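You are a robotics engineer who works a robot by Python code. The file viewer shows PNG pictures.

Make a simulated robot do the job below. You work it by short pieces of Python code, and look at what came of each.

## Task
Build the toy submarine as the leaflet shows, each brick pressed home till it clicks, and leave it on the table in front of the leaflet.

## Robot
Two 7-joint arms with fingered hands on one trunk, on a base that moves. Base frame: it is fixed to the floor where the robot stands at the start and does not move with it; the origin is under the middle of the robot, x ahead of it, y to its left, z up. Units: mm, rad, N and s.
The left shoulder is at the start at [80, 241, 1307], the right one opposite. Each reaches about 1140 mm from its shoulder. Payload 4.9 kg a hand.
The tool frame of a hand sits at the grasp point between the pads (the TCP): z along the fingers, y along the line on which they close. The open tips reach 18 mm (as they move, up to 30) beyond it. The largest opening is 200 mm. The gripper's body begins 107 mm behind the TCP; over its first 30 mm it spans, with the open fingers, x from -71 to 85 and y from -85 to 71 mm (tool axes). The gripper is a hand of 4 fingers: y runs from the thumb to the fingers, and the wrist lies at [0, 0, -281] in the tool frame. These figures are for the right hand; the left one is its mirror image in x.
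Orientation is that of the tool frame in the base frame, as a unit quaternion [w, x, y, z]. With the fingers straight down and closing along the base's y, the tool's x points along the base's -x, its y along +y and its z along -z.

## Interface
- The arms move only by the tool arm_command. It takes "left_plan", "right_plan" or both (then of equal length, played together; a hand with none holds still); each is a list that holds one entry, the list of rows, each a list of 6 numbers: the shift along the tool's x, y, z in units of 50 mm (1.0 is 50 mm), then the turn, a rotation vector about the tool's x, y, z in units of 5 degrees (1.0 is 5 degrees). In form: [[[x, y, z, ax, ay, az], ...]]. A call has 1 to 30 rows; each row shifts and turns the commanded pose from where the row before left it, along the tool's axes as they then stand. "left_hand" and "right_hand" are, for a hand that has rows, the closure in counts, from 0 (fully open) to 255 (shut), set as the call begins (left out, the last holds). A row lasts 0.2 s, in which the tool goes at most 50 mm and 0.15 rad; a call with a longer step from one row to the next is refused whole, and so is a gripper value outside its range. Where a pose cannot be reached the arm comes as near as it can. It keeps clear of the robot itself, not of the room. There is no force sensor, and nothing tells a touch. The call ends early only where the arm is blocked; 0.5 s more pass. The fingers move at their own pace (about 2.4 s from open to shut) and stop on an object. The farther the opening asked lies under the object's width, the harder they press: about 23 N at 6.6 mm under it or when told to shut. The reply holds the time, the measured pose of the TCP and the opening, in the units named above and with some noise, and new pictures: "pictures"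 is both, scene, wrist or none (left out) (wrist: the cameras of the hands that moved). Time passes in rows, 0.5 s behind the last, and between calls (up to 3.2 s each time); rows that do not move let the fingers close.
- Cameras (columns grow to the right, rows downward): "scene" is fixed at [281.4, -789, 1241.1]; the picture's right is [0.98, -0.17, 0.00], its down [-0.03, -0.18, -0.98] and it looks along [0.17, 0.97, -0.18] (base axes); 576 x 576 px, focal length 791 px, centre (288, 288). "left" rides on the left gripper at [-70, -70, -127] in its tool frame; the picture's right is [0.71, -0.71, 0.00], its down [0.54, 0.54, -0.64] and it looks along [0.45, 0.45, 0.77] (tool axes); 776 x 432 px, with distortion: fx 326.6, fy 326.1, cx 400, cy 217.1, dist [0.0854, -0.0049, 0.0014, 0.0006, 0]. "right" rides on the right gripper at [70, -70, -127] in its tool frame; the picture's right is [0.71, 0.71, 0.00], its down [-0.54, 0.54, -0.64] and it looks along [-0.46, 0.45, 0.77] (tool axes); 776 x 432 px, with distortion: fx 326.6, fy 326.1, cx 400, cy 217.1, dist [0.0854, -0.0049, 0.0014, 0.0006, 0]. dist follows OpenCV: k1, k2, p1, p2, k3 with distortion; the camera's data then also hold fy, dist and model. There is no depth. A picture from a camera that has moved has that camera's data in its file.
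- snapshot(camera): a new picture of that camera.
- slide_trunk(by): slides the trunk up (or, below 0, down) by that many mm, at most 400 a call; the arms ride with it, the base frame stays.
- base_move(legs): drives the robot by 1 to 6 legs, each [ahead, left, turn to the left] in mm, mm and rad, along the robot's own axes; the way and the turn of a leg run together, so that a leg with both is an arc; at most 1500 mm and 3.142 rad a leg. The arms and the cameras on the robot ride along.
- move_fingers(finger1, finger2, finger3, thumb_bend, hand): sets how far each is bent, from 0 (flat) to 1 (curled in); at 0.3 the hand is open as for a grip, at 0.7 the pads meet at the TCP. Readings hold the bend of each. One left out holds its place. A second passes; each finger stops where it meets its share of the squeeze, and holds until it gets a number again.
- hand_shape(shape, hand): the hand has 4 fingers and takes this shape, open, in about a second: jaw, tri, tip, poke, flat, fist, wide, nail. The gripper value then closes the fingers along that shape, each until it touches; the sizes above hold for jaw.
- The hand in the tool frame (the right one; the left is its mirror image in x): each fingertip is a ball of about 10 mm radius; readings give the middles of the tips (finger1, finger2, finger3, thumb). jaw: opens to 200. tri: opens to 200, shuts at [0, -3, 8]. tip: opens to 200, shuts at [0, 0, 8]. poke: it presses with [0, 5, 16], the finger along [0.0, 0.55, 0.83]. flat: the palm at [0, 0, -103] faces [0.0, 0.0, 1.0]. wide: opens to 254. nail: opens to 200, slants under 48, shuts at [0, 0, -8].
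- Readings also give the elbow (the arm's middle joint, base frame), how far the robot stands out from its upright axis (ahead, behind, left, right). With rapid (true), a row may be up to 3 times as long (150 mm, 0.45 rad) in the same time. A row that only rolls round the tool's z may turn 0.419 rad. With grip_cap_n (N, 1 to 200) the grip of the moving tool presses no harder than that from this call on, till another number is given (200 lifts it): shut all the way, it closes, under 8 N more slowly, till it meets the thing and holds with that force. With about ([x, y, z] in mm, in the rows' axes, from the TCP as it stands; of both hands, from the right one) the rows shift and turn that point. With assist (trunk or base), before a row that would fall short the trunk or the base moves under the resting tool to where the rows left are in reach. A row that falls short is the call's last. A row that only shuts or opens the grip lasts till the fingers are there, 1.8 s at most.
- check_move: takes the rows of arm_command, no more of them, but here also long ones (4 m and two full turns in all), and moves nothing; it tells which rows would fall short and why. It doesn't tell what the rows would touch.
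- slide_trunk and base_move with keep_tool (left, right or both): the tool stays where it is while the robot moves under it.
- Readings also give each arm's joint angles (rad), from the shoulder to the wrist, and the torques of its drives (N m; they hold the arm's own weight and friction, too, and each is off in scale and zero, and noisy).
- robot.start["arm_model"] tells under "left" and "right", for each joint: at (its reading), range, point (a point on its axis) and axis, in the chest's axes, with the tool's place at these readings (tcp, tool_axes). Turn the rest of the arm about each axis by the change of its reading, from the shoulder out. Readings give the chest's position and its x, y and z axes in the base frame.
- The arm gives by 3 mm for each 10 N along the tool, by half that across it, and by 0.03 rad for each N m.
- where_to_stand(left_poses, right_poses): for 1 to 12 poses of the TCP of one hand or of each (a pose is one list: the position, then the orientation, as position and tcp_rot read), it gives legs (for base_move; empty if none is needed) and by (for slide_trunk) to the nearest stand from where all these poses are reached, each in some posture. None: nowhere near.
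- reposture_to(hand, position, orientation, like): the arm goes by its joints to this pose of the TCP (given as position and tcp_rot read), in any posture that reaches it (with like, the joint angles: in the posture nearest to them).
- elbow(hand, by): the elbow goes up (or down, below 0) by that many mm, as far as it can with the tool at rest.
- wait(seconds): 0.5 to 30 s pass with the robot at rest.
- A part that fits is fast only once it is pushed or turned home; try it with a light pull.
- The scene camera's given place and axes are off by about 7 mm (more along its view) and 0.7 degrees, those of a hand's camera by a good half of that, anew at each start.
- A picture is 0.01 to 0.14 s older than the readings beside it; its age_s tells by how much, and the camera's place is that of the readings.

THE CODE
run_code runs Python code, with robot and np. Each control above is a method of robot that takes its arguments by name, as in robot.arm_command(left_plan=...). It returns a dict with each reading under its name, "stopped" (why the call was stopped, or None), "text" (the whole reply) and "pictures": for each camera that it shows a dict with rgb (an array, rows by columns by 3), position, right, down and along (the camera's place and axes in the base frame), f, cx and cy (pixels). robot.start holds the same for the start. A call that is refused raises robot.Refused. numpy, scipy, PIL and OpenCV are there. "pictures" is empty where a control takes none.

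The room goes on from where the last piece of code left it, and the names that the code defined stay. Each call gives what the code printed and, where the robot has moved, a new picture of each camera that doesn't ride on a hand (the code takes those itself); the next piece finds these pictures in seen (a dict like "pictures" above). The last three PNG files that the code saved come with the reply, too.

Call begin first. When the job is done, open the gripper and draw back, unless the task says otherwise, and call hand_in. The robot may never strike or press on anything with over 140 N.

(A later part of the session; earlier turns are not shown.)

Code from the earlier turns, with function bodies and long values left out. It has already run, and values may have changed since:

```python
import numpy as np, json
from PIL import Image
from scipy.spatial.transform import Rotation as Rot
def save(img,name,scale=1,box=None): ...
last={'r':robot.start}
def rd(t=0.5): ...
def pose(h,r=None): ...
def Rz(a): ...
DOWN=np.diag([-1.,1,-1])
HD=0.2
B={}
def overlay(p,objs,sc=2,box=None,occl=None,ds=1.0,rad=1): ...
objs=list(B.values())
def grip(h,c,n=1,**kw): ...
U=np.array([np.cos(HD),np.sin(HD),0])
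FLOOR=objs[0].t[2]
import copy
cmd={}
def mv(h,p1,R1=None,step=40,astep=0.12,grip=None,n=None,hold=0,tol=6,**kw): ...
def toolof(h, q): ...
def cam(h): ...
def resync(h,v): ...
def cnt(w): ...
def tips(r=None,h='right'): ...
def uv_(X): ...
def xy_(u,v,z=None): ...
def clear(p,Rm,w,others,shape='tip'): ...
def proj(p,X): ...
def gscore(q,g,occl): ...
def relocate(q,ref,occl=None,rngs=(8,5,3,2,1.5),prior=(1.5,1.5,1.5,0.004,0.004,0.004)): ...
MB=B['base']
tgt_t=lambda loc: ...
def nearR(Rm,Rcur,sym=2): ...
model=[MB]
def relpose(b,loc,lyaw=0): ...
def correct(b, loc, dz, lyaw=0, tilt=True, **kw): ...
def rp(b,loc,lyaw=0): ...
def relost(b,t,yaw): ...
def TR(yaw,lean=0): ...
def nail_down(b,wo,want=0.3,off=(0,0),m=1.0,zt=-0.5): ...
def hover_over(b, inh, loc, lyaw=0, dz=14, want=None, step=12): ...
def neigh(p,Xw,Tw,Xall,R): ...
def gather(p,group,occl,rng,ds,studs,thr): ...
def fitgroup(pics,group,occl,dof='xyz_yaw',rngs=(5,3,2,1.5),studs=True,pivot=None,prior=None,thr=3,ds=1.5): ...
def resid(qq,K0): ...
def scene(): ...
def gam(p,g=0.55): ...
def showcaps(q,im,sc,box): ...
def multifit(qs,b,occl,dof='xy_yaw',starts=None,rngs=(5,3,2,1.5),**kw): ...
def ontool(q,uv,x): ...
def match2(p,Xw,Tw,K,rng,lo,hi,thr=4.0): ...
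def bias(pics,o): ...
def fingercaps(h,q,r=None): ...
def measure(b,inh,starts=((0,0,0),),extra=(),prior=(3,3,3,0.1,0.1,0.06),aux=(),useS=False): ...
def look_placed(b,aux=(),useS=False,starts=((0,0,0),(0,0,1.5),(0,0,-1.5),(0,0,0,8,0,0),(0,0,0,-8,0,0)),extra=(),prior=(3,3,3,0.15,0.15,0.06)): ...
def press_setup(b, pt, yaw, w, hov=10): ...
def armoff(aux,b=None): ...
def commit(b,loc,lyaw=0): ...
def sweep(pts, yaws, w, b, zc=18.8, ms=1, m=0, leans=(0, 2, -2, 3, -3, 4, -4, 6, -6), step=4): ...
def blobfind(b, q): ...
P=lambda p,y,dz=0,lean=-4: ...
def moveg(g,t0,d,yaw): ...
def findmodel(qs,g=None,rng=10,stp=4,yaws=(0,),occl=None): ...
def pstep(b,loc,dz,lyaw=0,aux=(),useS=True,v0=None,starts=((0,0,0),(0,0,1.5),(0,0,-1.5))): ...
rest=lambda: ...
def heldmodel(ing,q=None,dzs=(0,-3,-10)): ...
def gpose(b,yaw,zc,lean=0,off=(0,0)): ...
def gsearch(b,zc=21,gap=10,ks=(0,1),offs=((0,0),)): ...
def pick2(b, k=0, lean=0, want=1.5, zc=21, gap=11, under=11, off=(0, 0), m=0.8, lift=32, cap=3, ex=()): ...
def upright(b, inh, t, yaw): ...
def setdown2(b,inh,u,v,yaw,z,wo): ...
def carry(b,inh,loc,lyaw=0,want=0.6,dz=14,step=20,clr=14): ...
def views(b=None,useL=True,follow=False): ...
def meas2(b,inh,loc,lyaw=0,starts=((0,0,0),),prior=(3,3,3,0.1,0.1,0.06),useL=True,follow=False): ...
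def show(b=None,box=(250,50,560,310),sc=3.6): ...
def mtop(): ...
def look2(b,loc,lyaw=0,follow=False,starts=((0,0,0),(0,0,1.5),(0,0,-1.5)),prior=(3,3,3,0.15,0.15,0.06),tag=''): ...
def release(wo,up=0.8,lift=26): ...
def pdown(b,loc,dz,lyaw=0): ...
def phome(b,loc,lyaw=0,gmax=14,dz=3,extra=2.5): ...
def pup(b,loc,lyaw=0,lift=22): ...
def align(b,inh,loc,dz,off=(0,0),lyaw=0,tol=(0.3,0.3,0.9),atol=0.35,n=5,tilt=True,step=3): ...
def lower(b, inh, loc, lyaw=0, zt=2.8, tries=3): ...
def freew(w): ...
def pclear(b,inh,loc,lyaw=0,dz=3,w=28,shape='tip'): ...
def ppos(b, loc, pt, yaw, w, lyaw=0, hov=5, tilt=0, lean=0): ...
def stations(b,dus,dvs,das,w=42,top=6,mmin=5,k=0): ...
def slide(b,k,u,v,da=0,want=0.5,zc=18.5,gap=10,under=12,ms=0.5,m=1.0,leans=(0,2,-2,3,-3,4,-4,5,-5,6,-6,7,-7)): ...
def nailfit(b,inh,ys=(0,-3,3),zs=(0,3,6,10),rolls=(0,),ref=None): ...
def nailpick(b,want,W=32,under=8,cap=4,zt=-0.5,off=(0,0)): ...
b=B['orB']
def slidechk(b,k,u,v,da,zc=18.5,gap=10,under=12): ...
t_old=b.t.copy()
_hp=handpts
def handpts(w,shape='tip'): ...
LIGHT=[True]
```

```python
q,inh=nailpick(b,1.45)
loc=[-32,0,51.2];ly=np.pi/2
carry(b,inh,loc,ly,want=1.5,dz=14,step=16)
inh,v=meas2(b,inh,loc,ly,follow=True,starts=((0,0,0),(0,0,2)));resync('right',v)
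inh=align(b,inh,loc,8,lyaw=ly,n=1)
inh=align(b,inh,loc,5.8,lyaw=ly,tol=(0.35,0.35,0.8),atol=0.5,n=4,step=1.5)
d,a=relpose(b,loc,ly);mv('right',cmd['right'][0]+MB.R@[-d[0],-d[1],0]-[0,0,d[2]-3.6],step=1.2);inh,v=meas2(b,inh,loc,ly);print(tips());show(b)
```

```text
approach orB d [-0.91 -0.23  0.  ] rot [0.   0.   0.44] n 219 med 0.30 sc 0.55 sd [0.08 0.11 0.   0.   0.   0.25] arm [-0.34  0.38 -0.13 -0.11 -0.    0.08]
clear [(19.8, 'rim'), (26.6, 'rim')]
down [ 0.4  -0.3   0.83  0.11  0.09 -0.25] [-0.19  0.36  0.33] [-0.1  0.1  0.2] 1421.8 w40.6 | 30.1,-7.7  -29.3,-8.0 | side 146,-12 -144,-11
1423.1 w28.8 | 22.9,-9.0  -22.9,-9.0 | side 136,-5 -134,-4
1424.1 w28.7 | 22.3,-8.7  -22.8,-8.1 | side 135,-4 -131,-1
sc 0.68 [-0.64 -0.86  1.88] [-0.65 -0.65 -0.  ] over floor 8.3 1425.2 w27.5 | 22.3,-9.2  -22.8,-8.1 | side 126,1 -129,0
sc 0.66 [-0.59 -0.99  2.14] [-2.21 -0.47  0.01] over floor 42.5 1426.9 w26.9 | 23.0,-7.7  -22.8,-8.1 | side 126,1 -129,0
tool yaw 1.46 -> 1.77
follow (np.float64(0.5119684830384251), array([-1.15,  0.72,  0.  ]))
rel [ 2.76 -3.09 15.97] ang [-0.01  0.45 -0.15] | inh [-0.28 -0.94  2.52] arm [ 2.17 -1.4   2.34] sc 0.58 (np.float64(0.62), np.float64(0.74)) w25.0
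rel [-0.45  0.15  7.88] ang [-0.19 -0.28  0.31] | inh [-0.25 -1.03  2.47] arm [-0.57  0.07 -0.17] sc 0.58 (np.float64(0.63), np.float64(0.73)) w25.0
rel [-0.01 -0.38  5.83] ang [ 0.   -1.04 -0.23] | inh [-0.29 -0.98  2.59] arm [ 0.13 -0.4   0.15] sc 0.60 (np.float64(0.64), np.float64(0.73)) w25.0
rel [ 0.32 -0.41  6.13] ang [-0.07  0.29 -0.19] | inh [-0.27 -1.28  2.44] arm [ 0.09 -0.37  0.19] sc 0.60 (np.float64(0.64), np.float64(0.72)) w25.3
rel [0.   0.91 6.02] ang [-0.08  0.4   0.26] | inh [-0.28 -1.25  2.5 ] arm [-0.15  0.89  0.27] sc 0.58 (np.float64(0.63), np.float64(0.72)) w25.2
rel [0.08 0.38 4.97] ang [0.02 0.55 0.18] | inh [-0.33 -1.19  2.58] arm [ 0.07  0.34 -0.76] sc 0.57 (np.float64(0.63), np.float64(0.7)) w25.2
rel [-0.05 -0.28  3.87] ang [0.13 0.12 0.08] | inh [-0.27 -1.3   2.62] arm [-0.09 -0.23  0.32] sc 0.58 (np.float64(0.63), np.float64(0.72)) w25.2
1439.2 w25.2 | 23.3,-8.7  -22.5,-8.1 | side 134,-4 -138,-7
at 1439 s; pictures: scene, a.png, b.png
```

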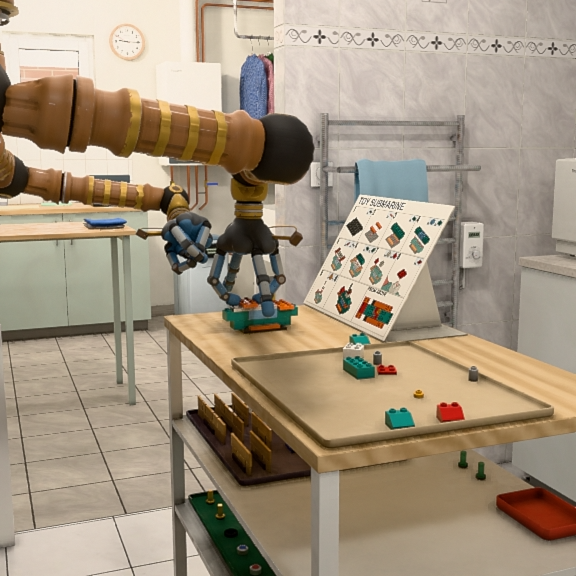

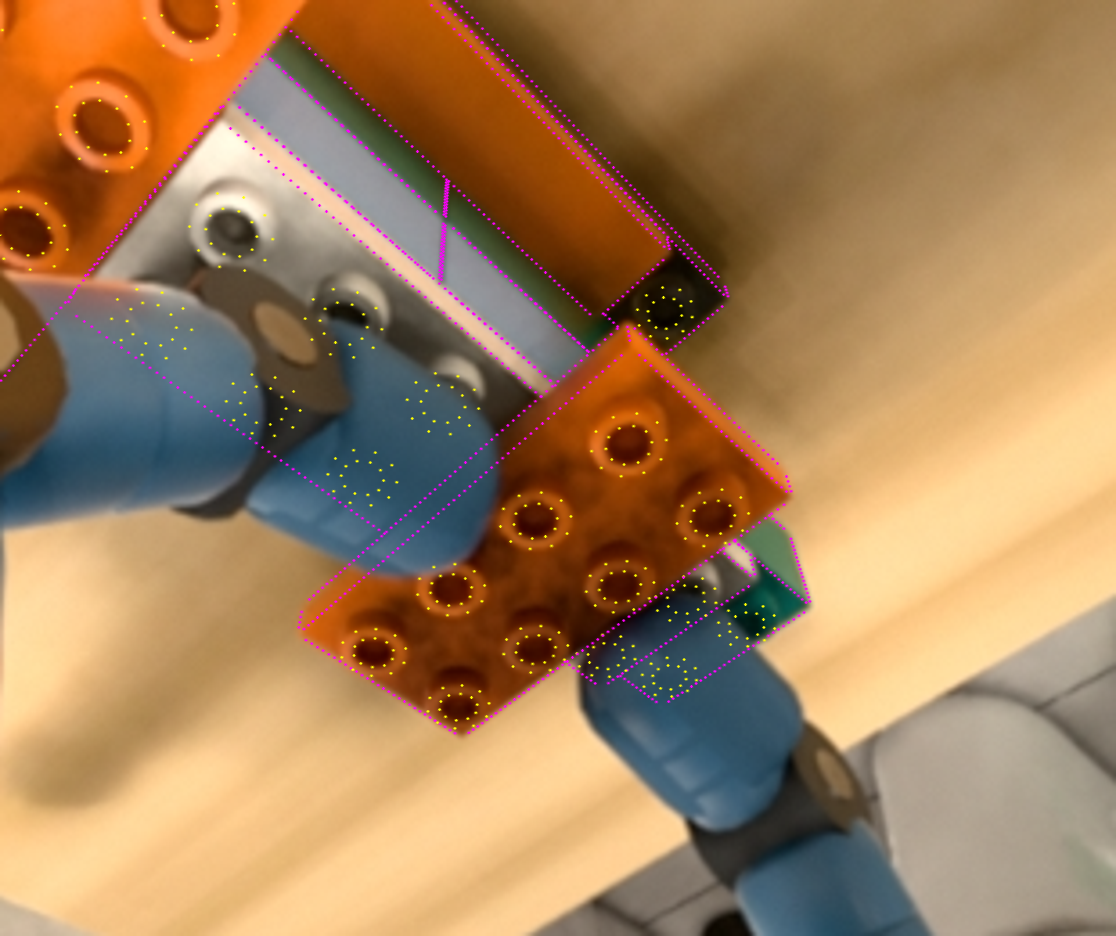

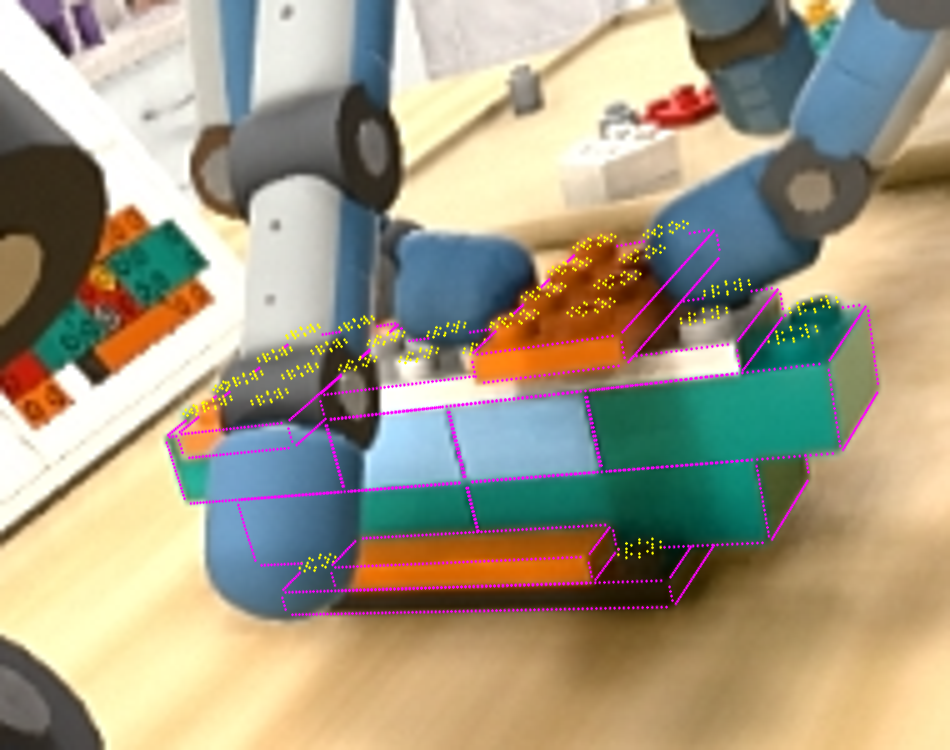

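```python
mv('right',cmd['right'][0]+[0,0,0.3]);grip('right',cnt(40),2);rd();print(tips())
mv('right',cmd['right'][0]+[0,0,4],step=2);mv('right',cmd['right'][0]+[0,0,40],step=10)
Rm=TR(MB.yaw,8);G=lambda h:tgt_t([-25,0,51.2+3.6+4.0+h])-Rm@[0,0,8]
mv('right',G(36),Rm,step=20)
last['r']=robot.hand_shape(shape='tip',hand='right');freew(75)
v=look2(b,loc,ly,follow=True);resync('right',v)
Rm=TR(MB.yaw,8);mv('right',G(12),Rm,step=10);v=look2(b,loc,ly);resync('right',v*[1,1,1,0,0,0])
d,a=relpose(b,loc,ly);G=lambda h:tgt_t([-25+d[0],d[1],51.2+d[2]+4.0+h])-Rm@[0,0,8]
print(clear(G(0),Rm,75,[o for o in objs if o is not b]))
mv('right',G(0),Rm,step=4);v=look2(b,loc,ly);show(b)
```

```text
1441.9 w39.5 | 29.1,-8.1  -30.1,-7.5 | side 146,-13 -146,-13
Traceback (most recent call last):
  File "code175", line 7, in <module>
    v=look2(b,loc,ly,follow=True);resync('right',v)
  File "code130", line 4, in look2
    qs,oc,tp,tR,v=views(b,True,follow);b.t=MB.t+MB.R@rel[0];b.R=MB.R@rel[1]
                  ~~~~~^^^^^^^^^^^^^^^
  File "code125", line 20, in views
    s=findmodel([q],mdl,rng=3,stp=3,occl=oc);print('follow',s)
  File "code112", line 11, in findmodel
    try: fitgroup(qs,g,occl,'xy_yaw',rngs=(6,3,1.5),ds=3)
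         ~~~~~~~~^^^^^^^^^^^^^^^^^^^^^^^^^^^^^^^^^^^^^^^^
TypeError: 'function' object is not subscriptable
at 1453 s; pictures: scene
```

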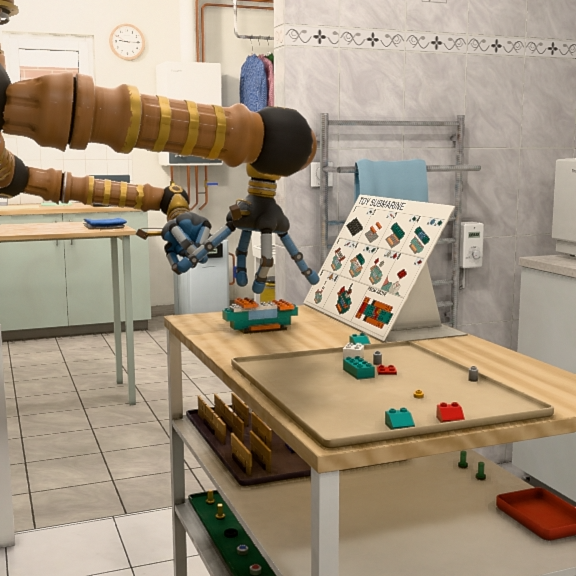

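```python
import linecache
G=dict(P=16.0,HB=19.2,HP=6.4,gap=0.18,sr=4.55,si=2.8,sh=4.05,lip=4.0,rr=7.8)
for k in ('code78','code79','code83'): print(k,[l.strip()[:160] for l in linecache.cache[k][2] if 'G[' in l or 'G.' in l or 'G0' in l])
v=look2(b,loc,ly,follow=True);resync('right',v)
Rm=TR(MB.yaw,8);GP=lambda h:tgt_t([-25,0,51.2+3.6+4.0+h])-Rm@[0,0,8]
mv('right',GP(14),Rm,step=10);v=look2(b,loc,ly);resync('right',v*[1,1,1,0,0,0])
d0,a=relpose(b,loc,ly);GP=lambda h:tgt_t([-25+d0[0],d0[1],51.2+d0[2]+4.0+h])-Rm@[0,0,8]
print(clear(GP(0),Rm,75,[o for o in objs if o is not b]))
mv('right',GP(0),Rm,step=4);v=look2(b,loc,ly);show(b)
```

```text
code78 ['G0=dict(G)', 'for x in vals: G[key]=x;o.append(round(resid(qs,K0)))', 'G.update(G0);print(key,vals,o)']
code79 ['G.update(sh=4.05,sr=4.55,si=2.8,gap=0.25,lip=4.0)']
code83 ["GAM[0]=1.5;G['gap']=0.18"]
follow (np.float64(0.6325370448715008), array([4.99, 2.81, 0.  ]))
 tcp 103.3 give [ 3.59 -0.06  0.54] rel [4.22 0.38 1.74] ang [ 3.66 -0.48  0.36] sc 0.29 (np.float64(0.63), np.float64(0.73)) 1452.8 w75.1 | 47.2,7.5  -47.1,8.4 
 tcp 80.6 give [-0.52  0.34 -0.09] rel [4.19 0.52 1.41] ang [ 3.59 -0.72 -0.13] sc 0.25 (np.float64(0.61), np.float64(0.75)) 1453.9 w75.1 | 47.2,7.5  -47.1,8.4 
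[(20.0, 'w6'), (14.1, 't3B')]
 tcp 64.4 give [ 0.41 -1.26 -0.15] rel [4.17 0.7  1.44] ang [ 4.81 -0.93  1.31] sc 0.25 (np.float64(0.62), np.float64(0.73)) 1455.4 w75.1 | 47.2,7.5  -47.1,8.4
at 1455 s; pictures: scene, a.png, b.png
```

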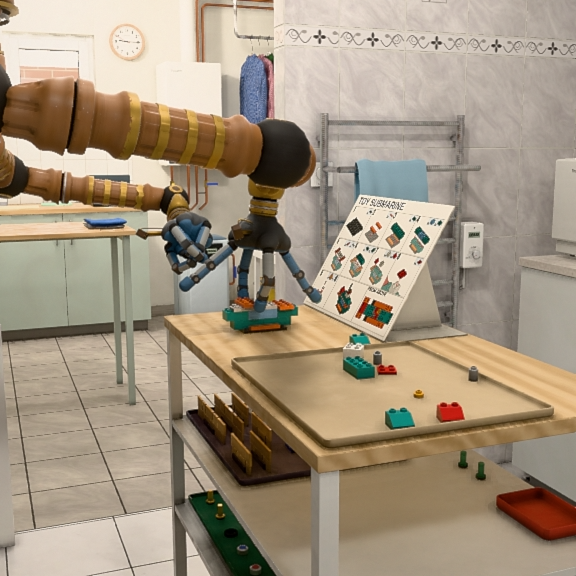

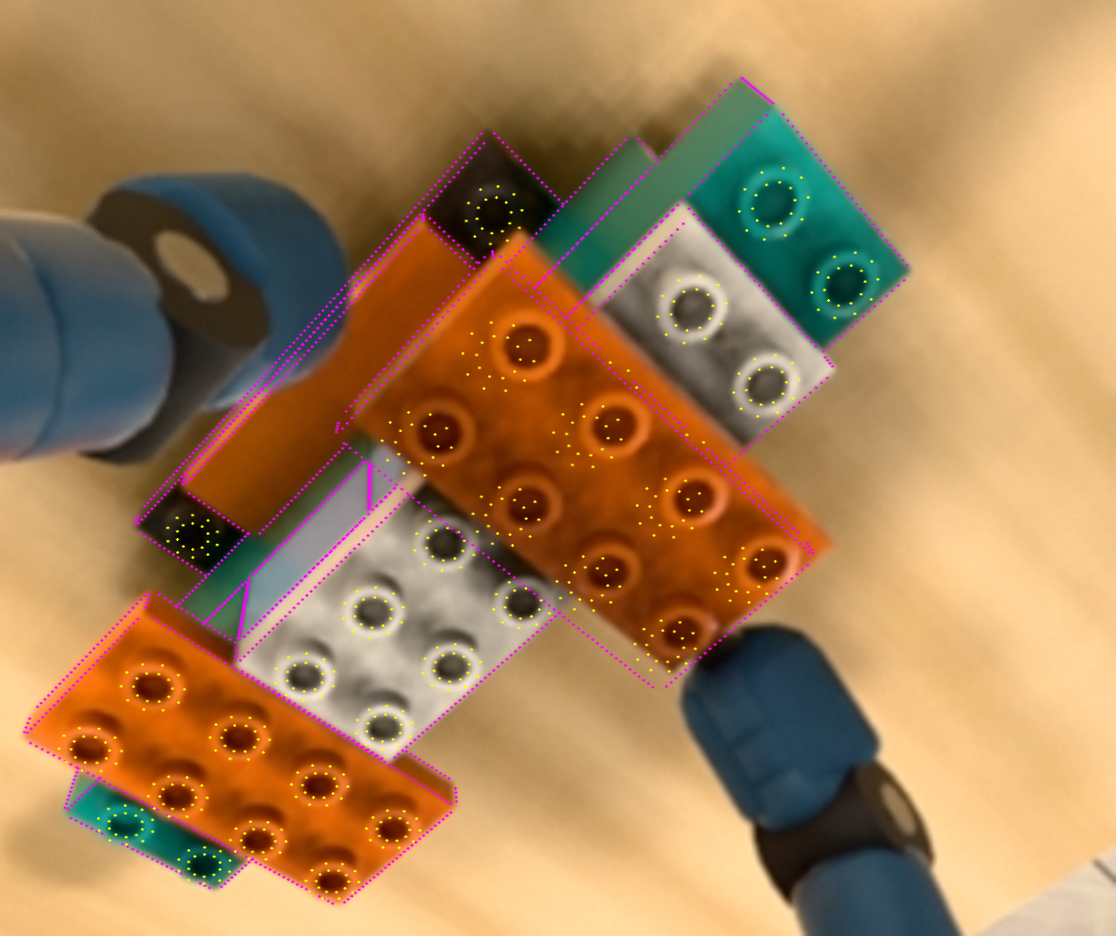

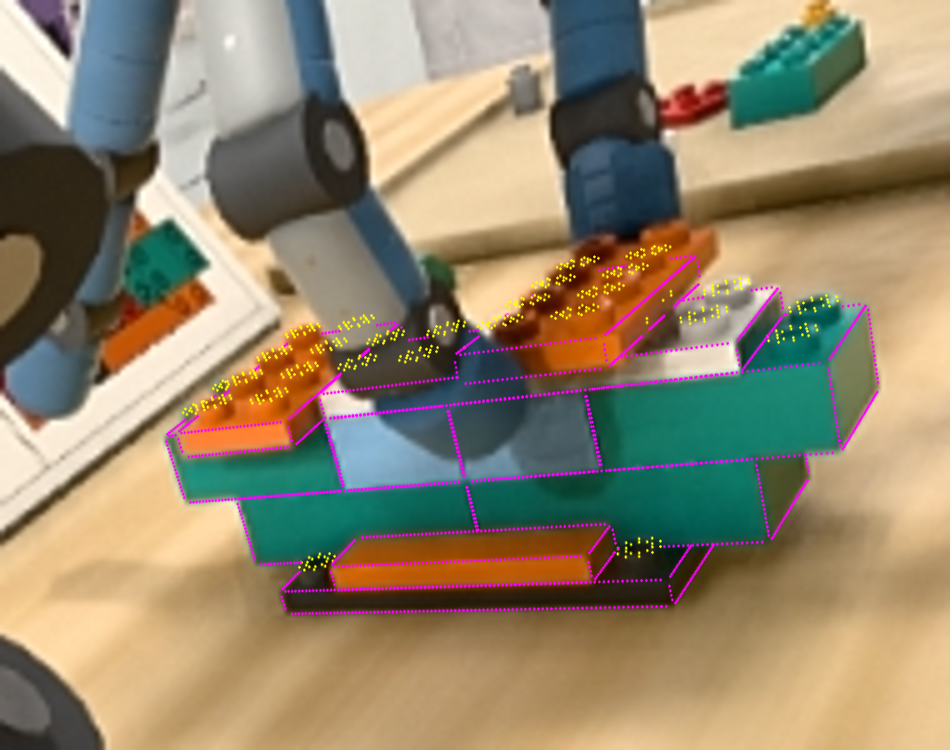

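```python
b.t=tgt_t(loc)+[0,0,3.7];b.R=nearR(MB.R@Rz(ly),b.R,2)
v=look2(b,loc,ly);resync('right',v*[1,1,1,0,0,0])
d0,a=relpose(b,loc,ly);mv('right',GP(0),Rm,step=2);v=look2(b,loc,ly)
if np.abs(v[:3]).max()>0.6: resync('right',v*[1,1,1,0,0,0]);mv('right',GP(0),Rm);v=look2(b,loc,ly)
tp,tR=toolof('right',last['qs'][0]);inh=(tR.T@(b.t-tp),tR.T@b.R);print(inh[0])
grip('right',cnt(51),2,grip_cap_n=6);print(tips());rd();rd();print(tips())
inh,v=meas2(b,inh,loc,ly)
mv('right',cmd['right'][0]+[0,0,7],step=2);inh,v=meas2(b,inh,loc,ly,starts=((0,0,0),(0,0,6)));print(tips());show(b)
```

```text
tcp 64.4 give [ 0.41 -1.27 -0.13] rel [-0.18 -0.14  3.81] ang [0.19 1.18 0.03] sc 0.58 (np.float64(0.62), np.float64(0.74)) 1455.4 w75.1 | 47.2,7.5  -47.1,8.4 
 tcp 66.6 give [ 0.08  1.31 -0.31] rel [-0.21 -0.15  3.78] ang [0.13 1.51 0.03] sc 0.58 (np.float64(0.6), np.float64(0.74)) 1456.5 w75.1 | 47.2,7.5  -47.1,8.4 
 tcp 67.1 give [ 0.12 -0.25  0.16] rel [-0.19 -0.14  3.73] ang [0.12 1.44 0.02] sc 0.59 (np.float64(0.62), np.float64(0.73)) 1457.2 w75.1 | 47.2,7.5  -47.1,8.4 
[ 6.4   0.2  13.22]
1458.5 w62.0 | 39.4,7.6  -40.2,7.1 | side 128,2 -128,1
1459.5 w62.0 | 39.4,7.6  -40.2,7.1 | side 119,5 -116,6
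rel [-0.08 -0.09  3.92] ang [1.54 0.92 0.04] | inh [ 6.12 -1.83 13.16] arm [-0.37  1.7   0.32] sc 0.56 (np.float64(0.62), np.float64(0.72)) w62.0
rel [ 0.94 -1.33 10.31] ang [ 1.54  0.21 -0.03] | inh [ 6.05 -1.81 13.28] arm [ 0.82  0.68 -0.16] sc 0.58 (np.float64(0.62), np.float64(0.74)) w62.0
1460.8 w62.0 | 39.4,7.6  -40.2,7.1 | side 116,6 -116,7
at 1461 s; pictures: scene, a.png, b.png
```

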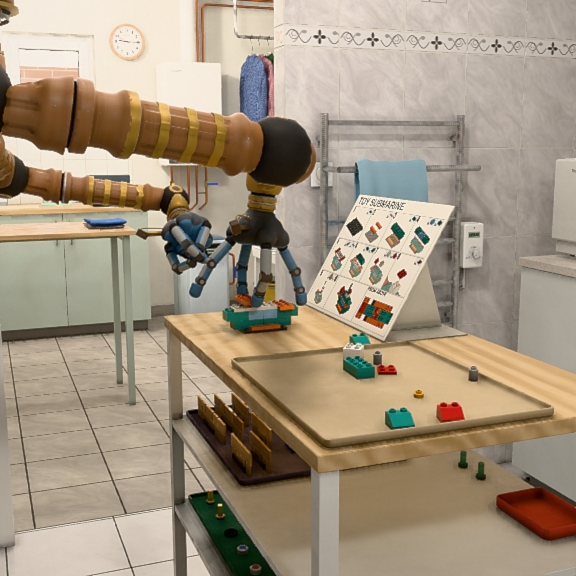

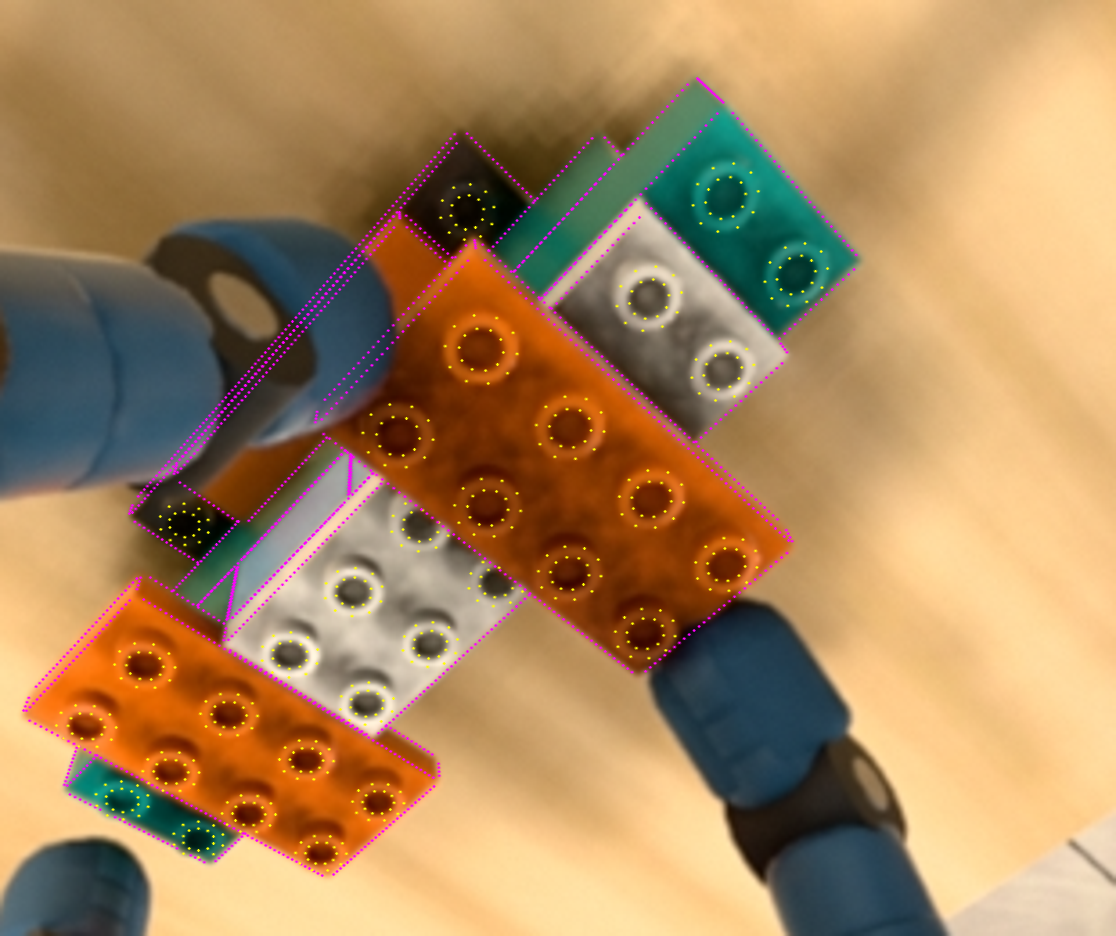

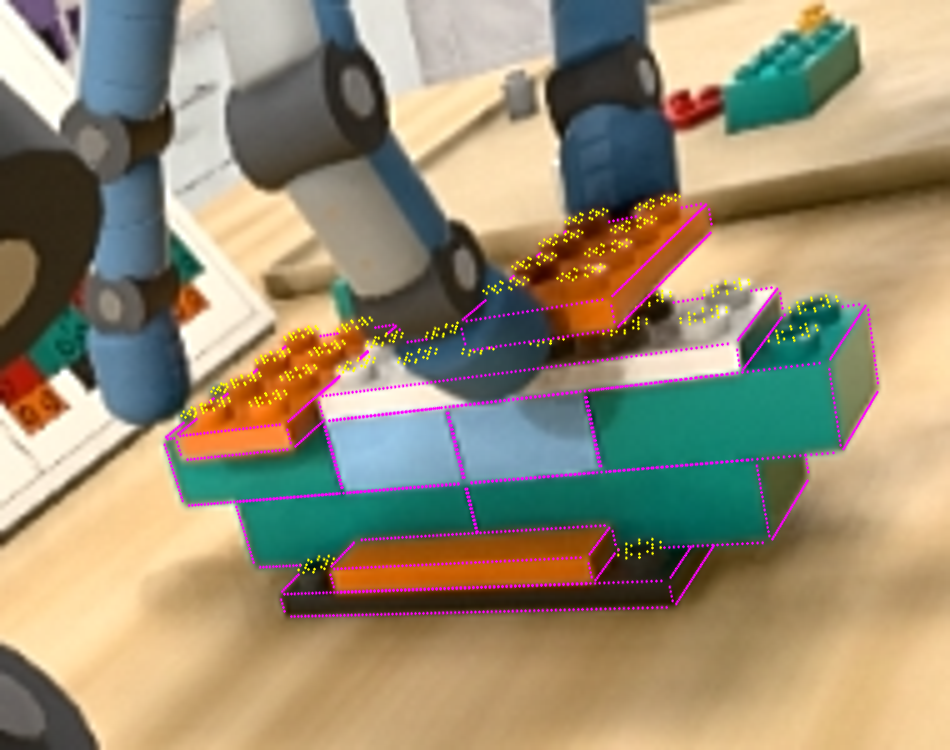

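```python
resync('right',v);loc=[-80,0,44.8]
correct(b,[-82,0,44.8],17,ly,step=6);inh,v=meas2(b,inh,loc,ly);resync('right',v)
inh=align(b,inh,loc,9,off=(-2,0),lyaw=ly,n=1)
inh=align(b,inh,loc,5.5,off=(-1.6,0),lyaw=ly,tol=(0.8,0.5,0.7),atol=0.4,n=3)
inh=align(b,inh,loc,5.0,off=(-0.15,0),lyaw=ly,tol=(0.35,0.35,0.7),atol=0.4,n=4,step=1.2)
print(tips());show(b)
```

```text
rel [-2.6  -0.53 17.37] ang [-0.03  0.35  0.59] | inh [ 5.99 -1.78 13.39] arm [-0.62 -0.62  0.53] sc 0.55 (np.float64(0.32), np.float64(0.34)) w62.0
rel [-2.16 -0.29 11.29] ang [0.62 1.01 0.91] | inh [ 6.46 -1.51 12.61] arm [ 0.25 -0.5   1.49] sc 0.53 (np.float64(0.29), np.float64(0.32)) w62.0
rel [-1.18  0.32 10.74] ang [ 0.07 -0.7   0.4 ] | inh [ 7.23 -1.42 11.51] arm [0.76 0.34 4.25] sc 0.42 (np.float64(0.25), np.float64(0.32)) w62.0
time_s: 1466.2
left_position: [392.2, 1047.2, 963.5]
left_tcp_rot: [0.479, 0.763, 0.41, -0.143]
left_width: 0.0
left_shape: fist
left_bend: [0.97, 1.0, 1.0, 1.0]
left_fingertips: [[22.0, 6.6, -49.7], [0.0, -24.3, -104.6], [-32.6, 3.2, -139.3], [0.3, 5.8, -50.5]]
left_joint angles: [1.489, 1.29, -1.7 ... 2, 33.97, 13.91, 0.59, 0.39, -0.51, -0.22]
right_elbow: [495.6, 416.3, 1216.1]
right joints allow a turn about the tool's z of: [2.967, -2.967]
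trunk travel left (down, up): [-320.0, 520.0]
robot x, y, heading: [-58.1, 523.7, 0.199]
stands out: [666.0, 304.0, 759.0, 317.0]
chest position: [-76.4, 522.6, 1307.9]
chest axes: [[0.9793, 0.202, 0.015], [-0.202, 0.9794, -0.0031], [-0.0153, 0.0, 0.9999]]
Traceback (most recent call last):
  File "code179", line 5, in <module>
    inh=align(b,inh,loc,5.5,off=(-1.6,0),lyaw=ly,tol=(0.8,0.5,0.7),atol=0.4,n=3)
  File "code133", line 5, in align
    correct(b,l2,dz,lyaw,tilt=tilt and i==0,step=step);inh,v=meas2(b,inh,loc,lyaw);resync('right',v)
    ~~~~~~~^^^^^^^^^^^^^^^^^^^^^^^^^^^^^^^^^^^^^^^^^^^
  File "code64", line 25, in correct
    mv('right',t+M@(p0-b.t),M@R0,**kw)
    ~~^^^^^^^^^^^^^^^^^^^^^^^^^^^^^^^^
  File "code29", line 65, in mv
    print(r['text'][:300],'...',r['text'][-400:]);sync(h);raise RuntimeError('short by %.1f'%e)
                                                          ^^^^^^^^^^^^^^^^^^^^^^^^^^^^^^^^^^^^^
RuntimeError: short by 7.5
at 1466 s; pictures: scene
```

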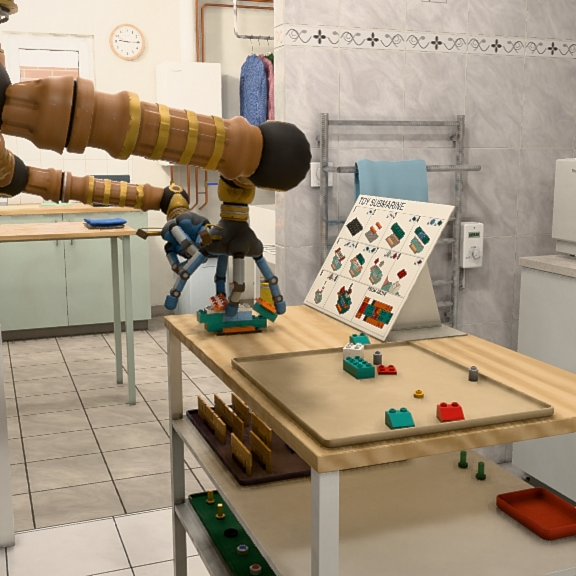

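```python
q=cam('right');L=cam('left');save(q,'a.png',1.8);c=proj(L,[MB.t+[0,0,45]-U*40])[0]
save(np.rot90(np.array(Image.fromarray(L['rgb']).crop((int(c[0]-90),int(c[1]-100),int(c[0]+80),int(c[1]+120))).resize((850,1100),Image.LANCZOS)),-1),'b.png')
print(tips(),pose('right')[0]-MB.t,uv_(pose('right')[0]))
```

```text
1466.2 w58.1 | 31.3,5.1  -33.8,5.7 | side 115,6 -117,6 [-73.33 -15.3   53.93] [ 90.46 689.37]
at 1466 s; pictures: a.png, b.png
```

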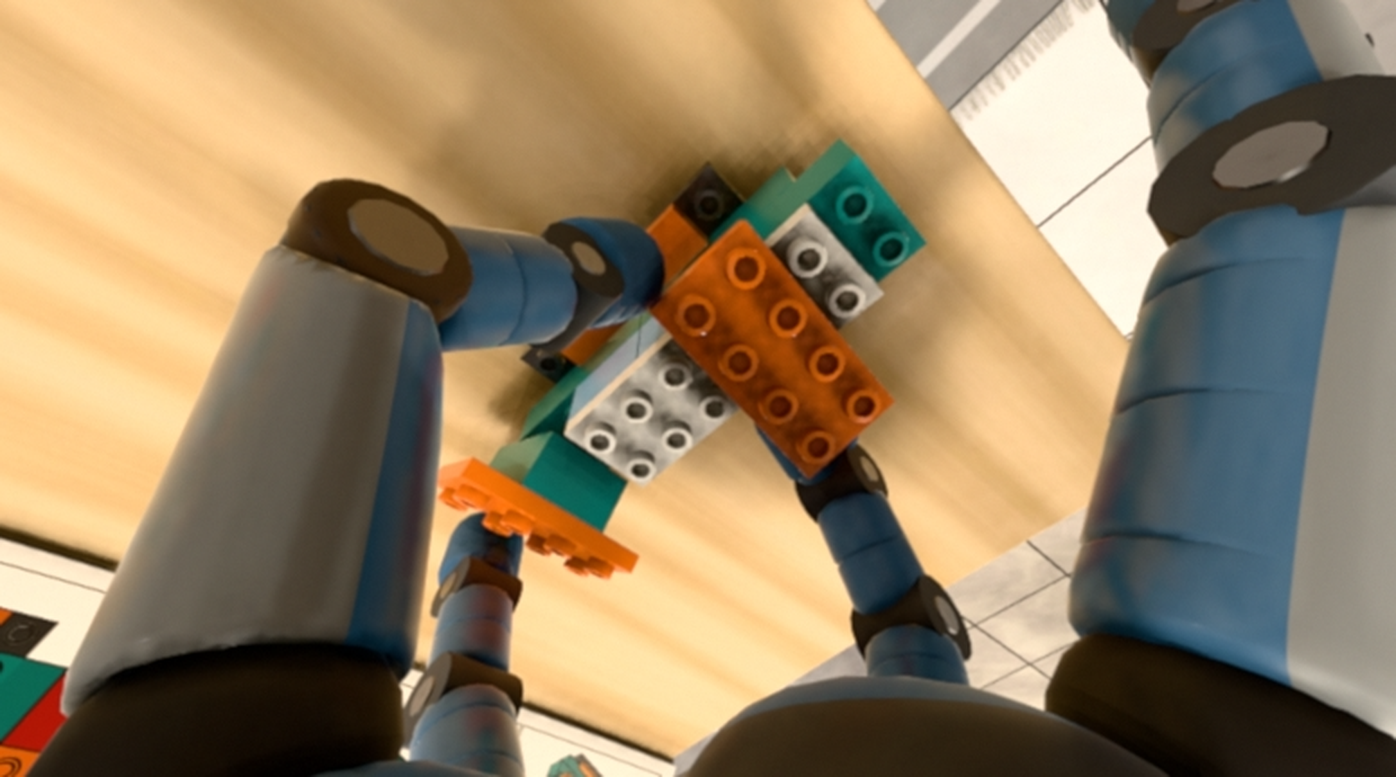

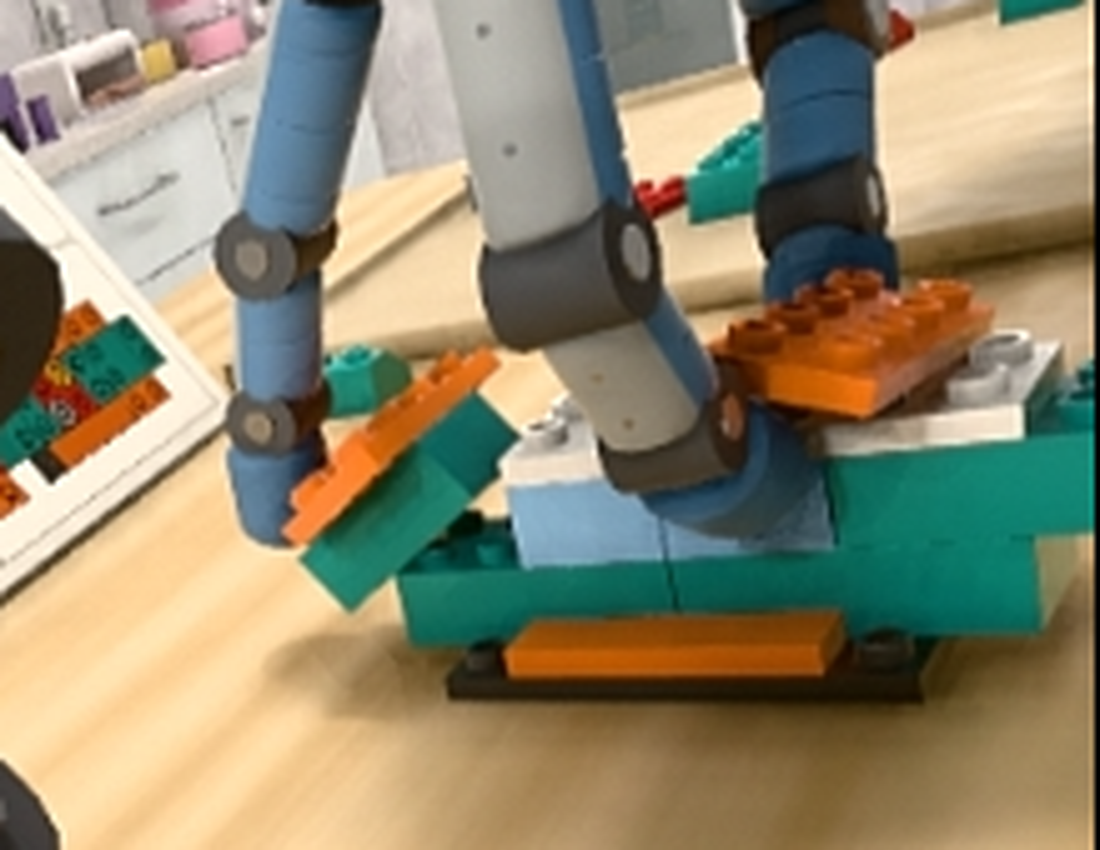

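```python
t3B,orA,orB=B['t3B'],B['orA'],B['orB'];model.remove(t3B);model.remove(orA);sub=[t3B,orA]
moveg(model,[(o.t.copy(),o.R.copy()) for o in model],-U*48,0)
orB.t=tgt_t([-32,0,56]);orB.R=nearR(MB.R@Rz(np.pi/2),orB.R,2)
def setsub(th,dx=0,dz=0):
    M=MB.R@Rot.from_euler('y',th,degrees=True).as_matrix();pv=np.array([64,0,25.6])
    t3B.R=M;t3B.t=tgt_t(pv+[dx,0,dz])+M@([56,0,25.6]-pv);orA.R=M@Rz(np.pi/2);orA.t=tgt_t(pv+[dx,0,dz])+M@([48,0,44.8]-pv)
setsub(40);oc=model+sub+[orB]
print(findmodel([q],model,rng=6,stp=3,occl=oc))
q,f0=relocate(q,model,oc);L['caps']=np.vstack([L['caps'],q['caps']]);L,f1=relocate(L,model,oc);print(f0['score'],f1['score'],uv_(MB.t),np.degrees(MB.yaw-HD))
res=[]
for th in (30,35,40,45,50):
    for dx in (0,3):
        setsub(th,dx)
        try: fitgroup([q,L],sub,oc,'all',prior=(5,5,5,0.2,0.2,0.1),rngs=(6,4,2.5,1.5))
        except np.linalg.LinAlgError: continue
        res.append((gscore(q,sub,oc)+gscore(L,sub,oc),[(o.t.copy(),o.R.copy()) for o in sub]))
res.sort(key=lambda r:-r[0])
for o,(t,R_) in zip(sub,res[0][1]): o.t,o.R=t,R_
print(res[0][0],'sub',MB.R.T@(t3B.t-MB.t),np.degrees(Rot.from_matrix(MB.R.T@t3B.R).as_rotvec()))
com=(14*(t3B.t+t3B.R@[0,0,10.5])+9*(orA.t+orA.R@[0,0,4]))/23;print('com',MB.R.T@(com-MB.t))
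orB.t=tgt_t([-32,0,56])
f=multifit([q,L],orB,oc,'all',starts=[(0,0,0),(0,0,2,0,-8,0),(0,0,2,0,8,0),(2,0,3,5,0,0),(-2,0,3,-5,0,0)],prior=(5,5,5,0.3,0.3,0.1),rngs=(6,4,2.5,1.5));print(f['score'],rp(orB,[-32,0,51.2],np.pi/2))
tp,tR=toolof('right',q);print('tcp',MB.R.T@(tp-MB.t),[MB.R.T@(tp+tR@np.array(t)-MB.t) for t in last['r']['right_fingertips']],last['r']['right_bend'])
last['qs']=[q,L];last['L']=L
save(overlay(q,oc,sc=3.2,box=(200,50,540,350)),'a.png');c=proj(L,[MB.t+[0,0,45]])[0];save(np.rot90(overlay(L,oc,sc=5,box=(c[0]-75,c[1]-95,c[0]+75,c[1]+95)),-1),'b.png')
```

```text
(np.float64(0.5062645022422845), array([-7.94, -1.82,  0.  ]))
0.5534478129694468 0.7088637571350792 [109.23 689.6 ] -2.858640128407721
1.2503957546915534 sub [59.   -0.41 29.13] [-0.19 34.48 -0.05]
com [65.18 -0.36 43.65]
0.2306924144517125 rel [ 0.38  1.52 10.03] ang [  2.12 -13.84   0.68]
tcp [-18.77  -0.82  54.56] [array([-133.49,   -2.89,   61.61]), array([-20.19,  30.28,  48.5 ]), array([96.56,  0.98, 35.98]), array([-18.92, -34.79,  50.03])] [0.26, 0.62, 0.26, 0.58]
at 1466 s; pictures: a.png, b.png
```

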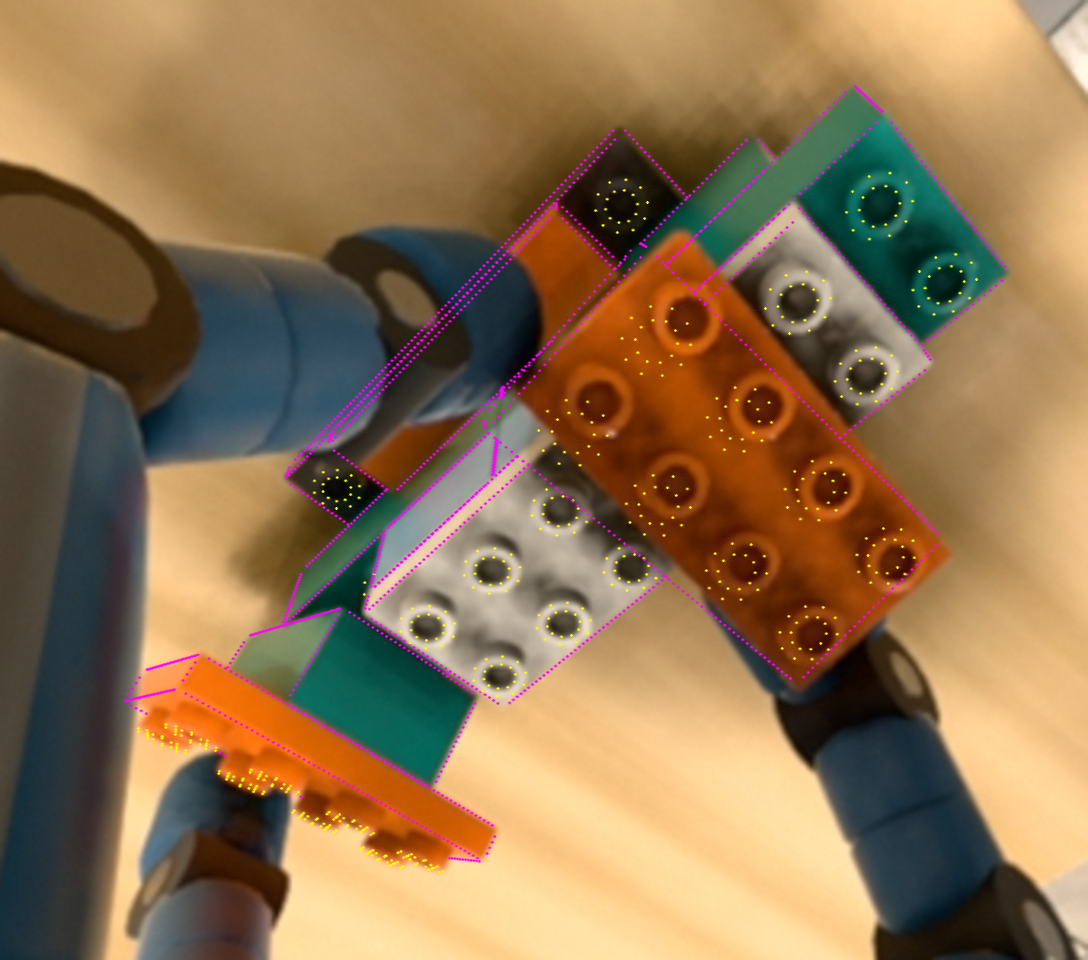

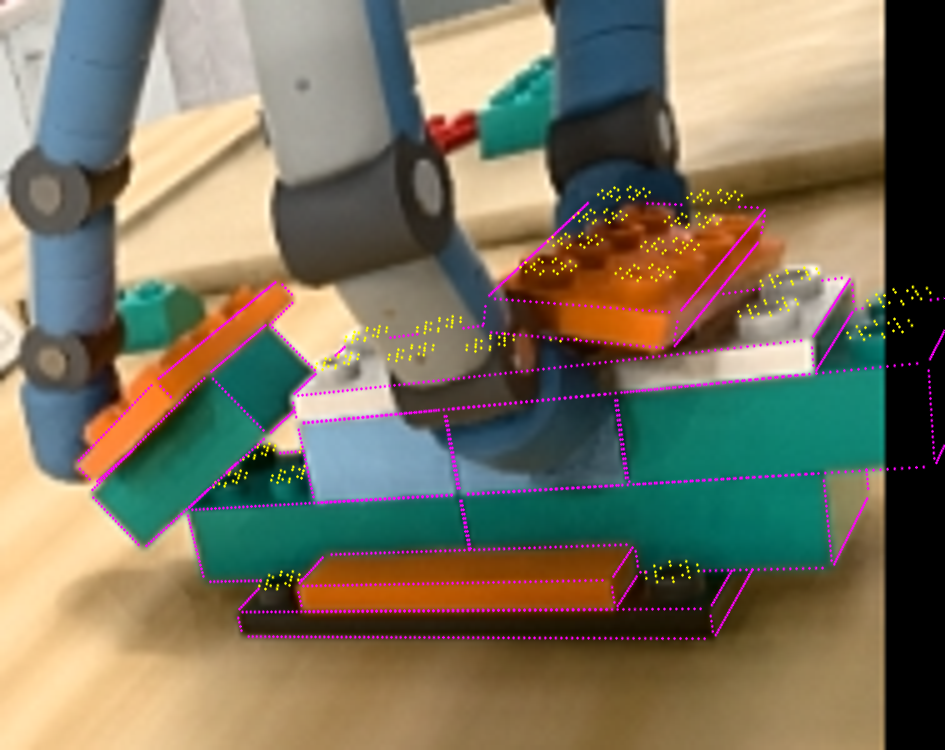

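```python
def fitsub(ths=(0,5,10,20,30,35,40)):
    oc=model+sub+[orB];q=cam('right');L=cam('left');L['caps']=np.vstack([L['caps'],q['caps']])
    findmodel([q],model,rng=3,stp=3,occl=oc);q,f0=relocate(q,model,oc);L,f1=relocate(L,model,oc);res=[]
    for th in ths:
        for dx,dz in ((0,0),(1.5,0),(0,3.5)):
            setsub(th,dx,dz)
            try: fitgroup([q,L],sub,oc,'all',prior=(5,5,5,0.2,0.2,0.1),rngs=(6,4,2.5,1.5),ds=2.5)
            except np.linalg.LinAlgError: continue
            res.append((gscore(q,sub,oc)+gscore(L,sub,oc),[(o.t.copy(),o.R.copy()) for o in sub]))
    res.sort(key=lambda r:-r[0])
    for o,(t,R_) in zip(sub,res[0][1]): o.t,o.R=t,R_
    tp,tR=toolof('right',q)
    print('%.2f %.2f %.2f'%(f0['score'],f1['score'],res[0][0]),'sub',MB.R.T@(t3B.t-MB.t),np.degrees(Rot.from_matrix(MB.R.T@t3B.R).as_rotvec()),'side tip',MB.R.T@(tp+tR@np.array(last['r']['right_fingertips'][2])-MB.t),tips())
    last['qs']=[q,L];last['L']=L
    save(overlay(q,oc,sc=3.2,box=(200,50,540,350)),'a.png');c=proj(L,[MB.t+[0,0,45]])[0];save(np.rot90(overlay(L,oc,sc=5,box=(c[0]-75,c[1]-95,c[0]+75,c[1]+95)),-1),'b.png')
p0,R0=cmd['right'];c=p0+R0@[0,0,6];M=Rot.from_rotvec(MB.R[:,1]*np.radians(-3.5)).as_matrix()
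mv('right',c+M@(p0-c)+MB.R@[-2,0,0],M@R0,n=7)
fitsub()
```

```text
0.58 0.64 0.52 sub [49.45 -3.25 33.01] [-6.44  7.46  1.21] side tip [126.58   0.71  59.86] 1468.3 w51.2 | 34.9,7.5  -35.3,8.0 | side 146,-13 -146,-13
at 1468 s; pictures: scene, a.png, b.png
```

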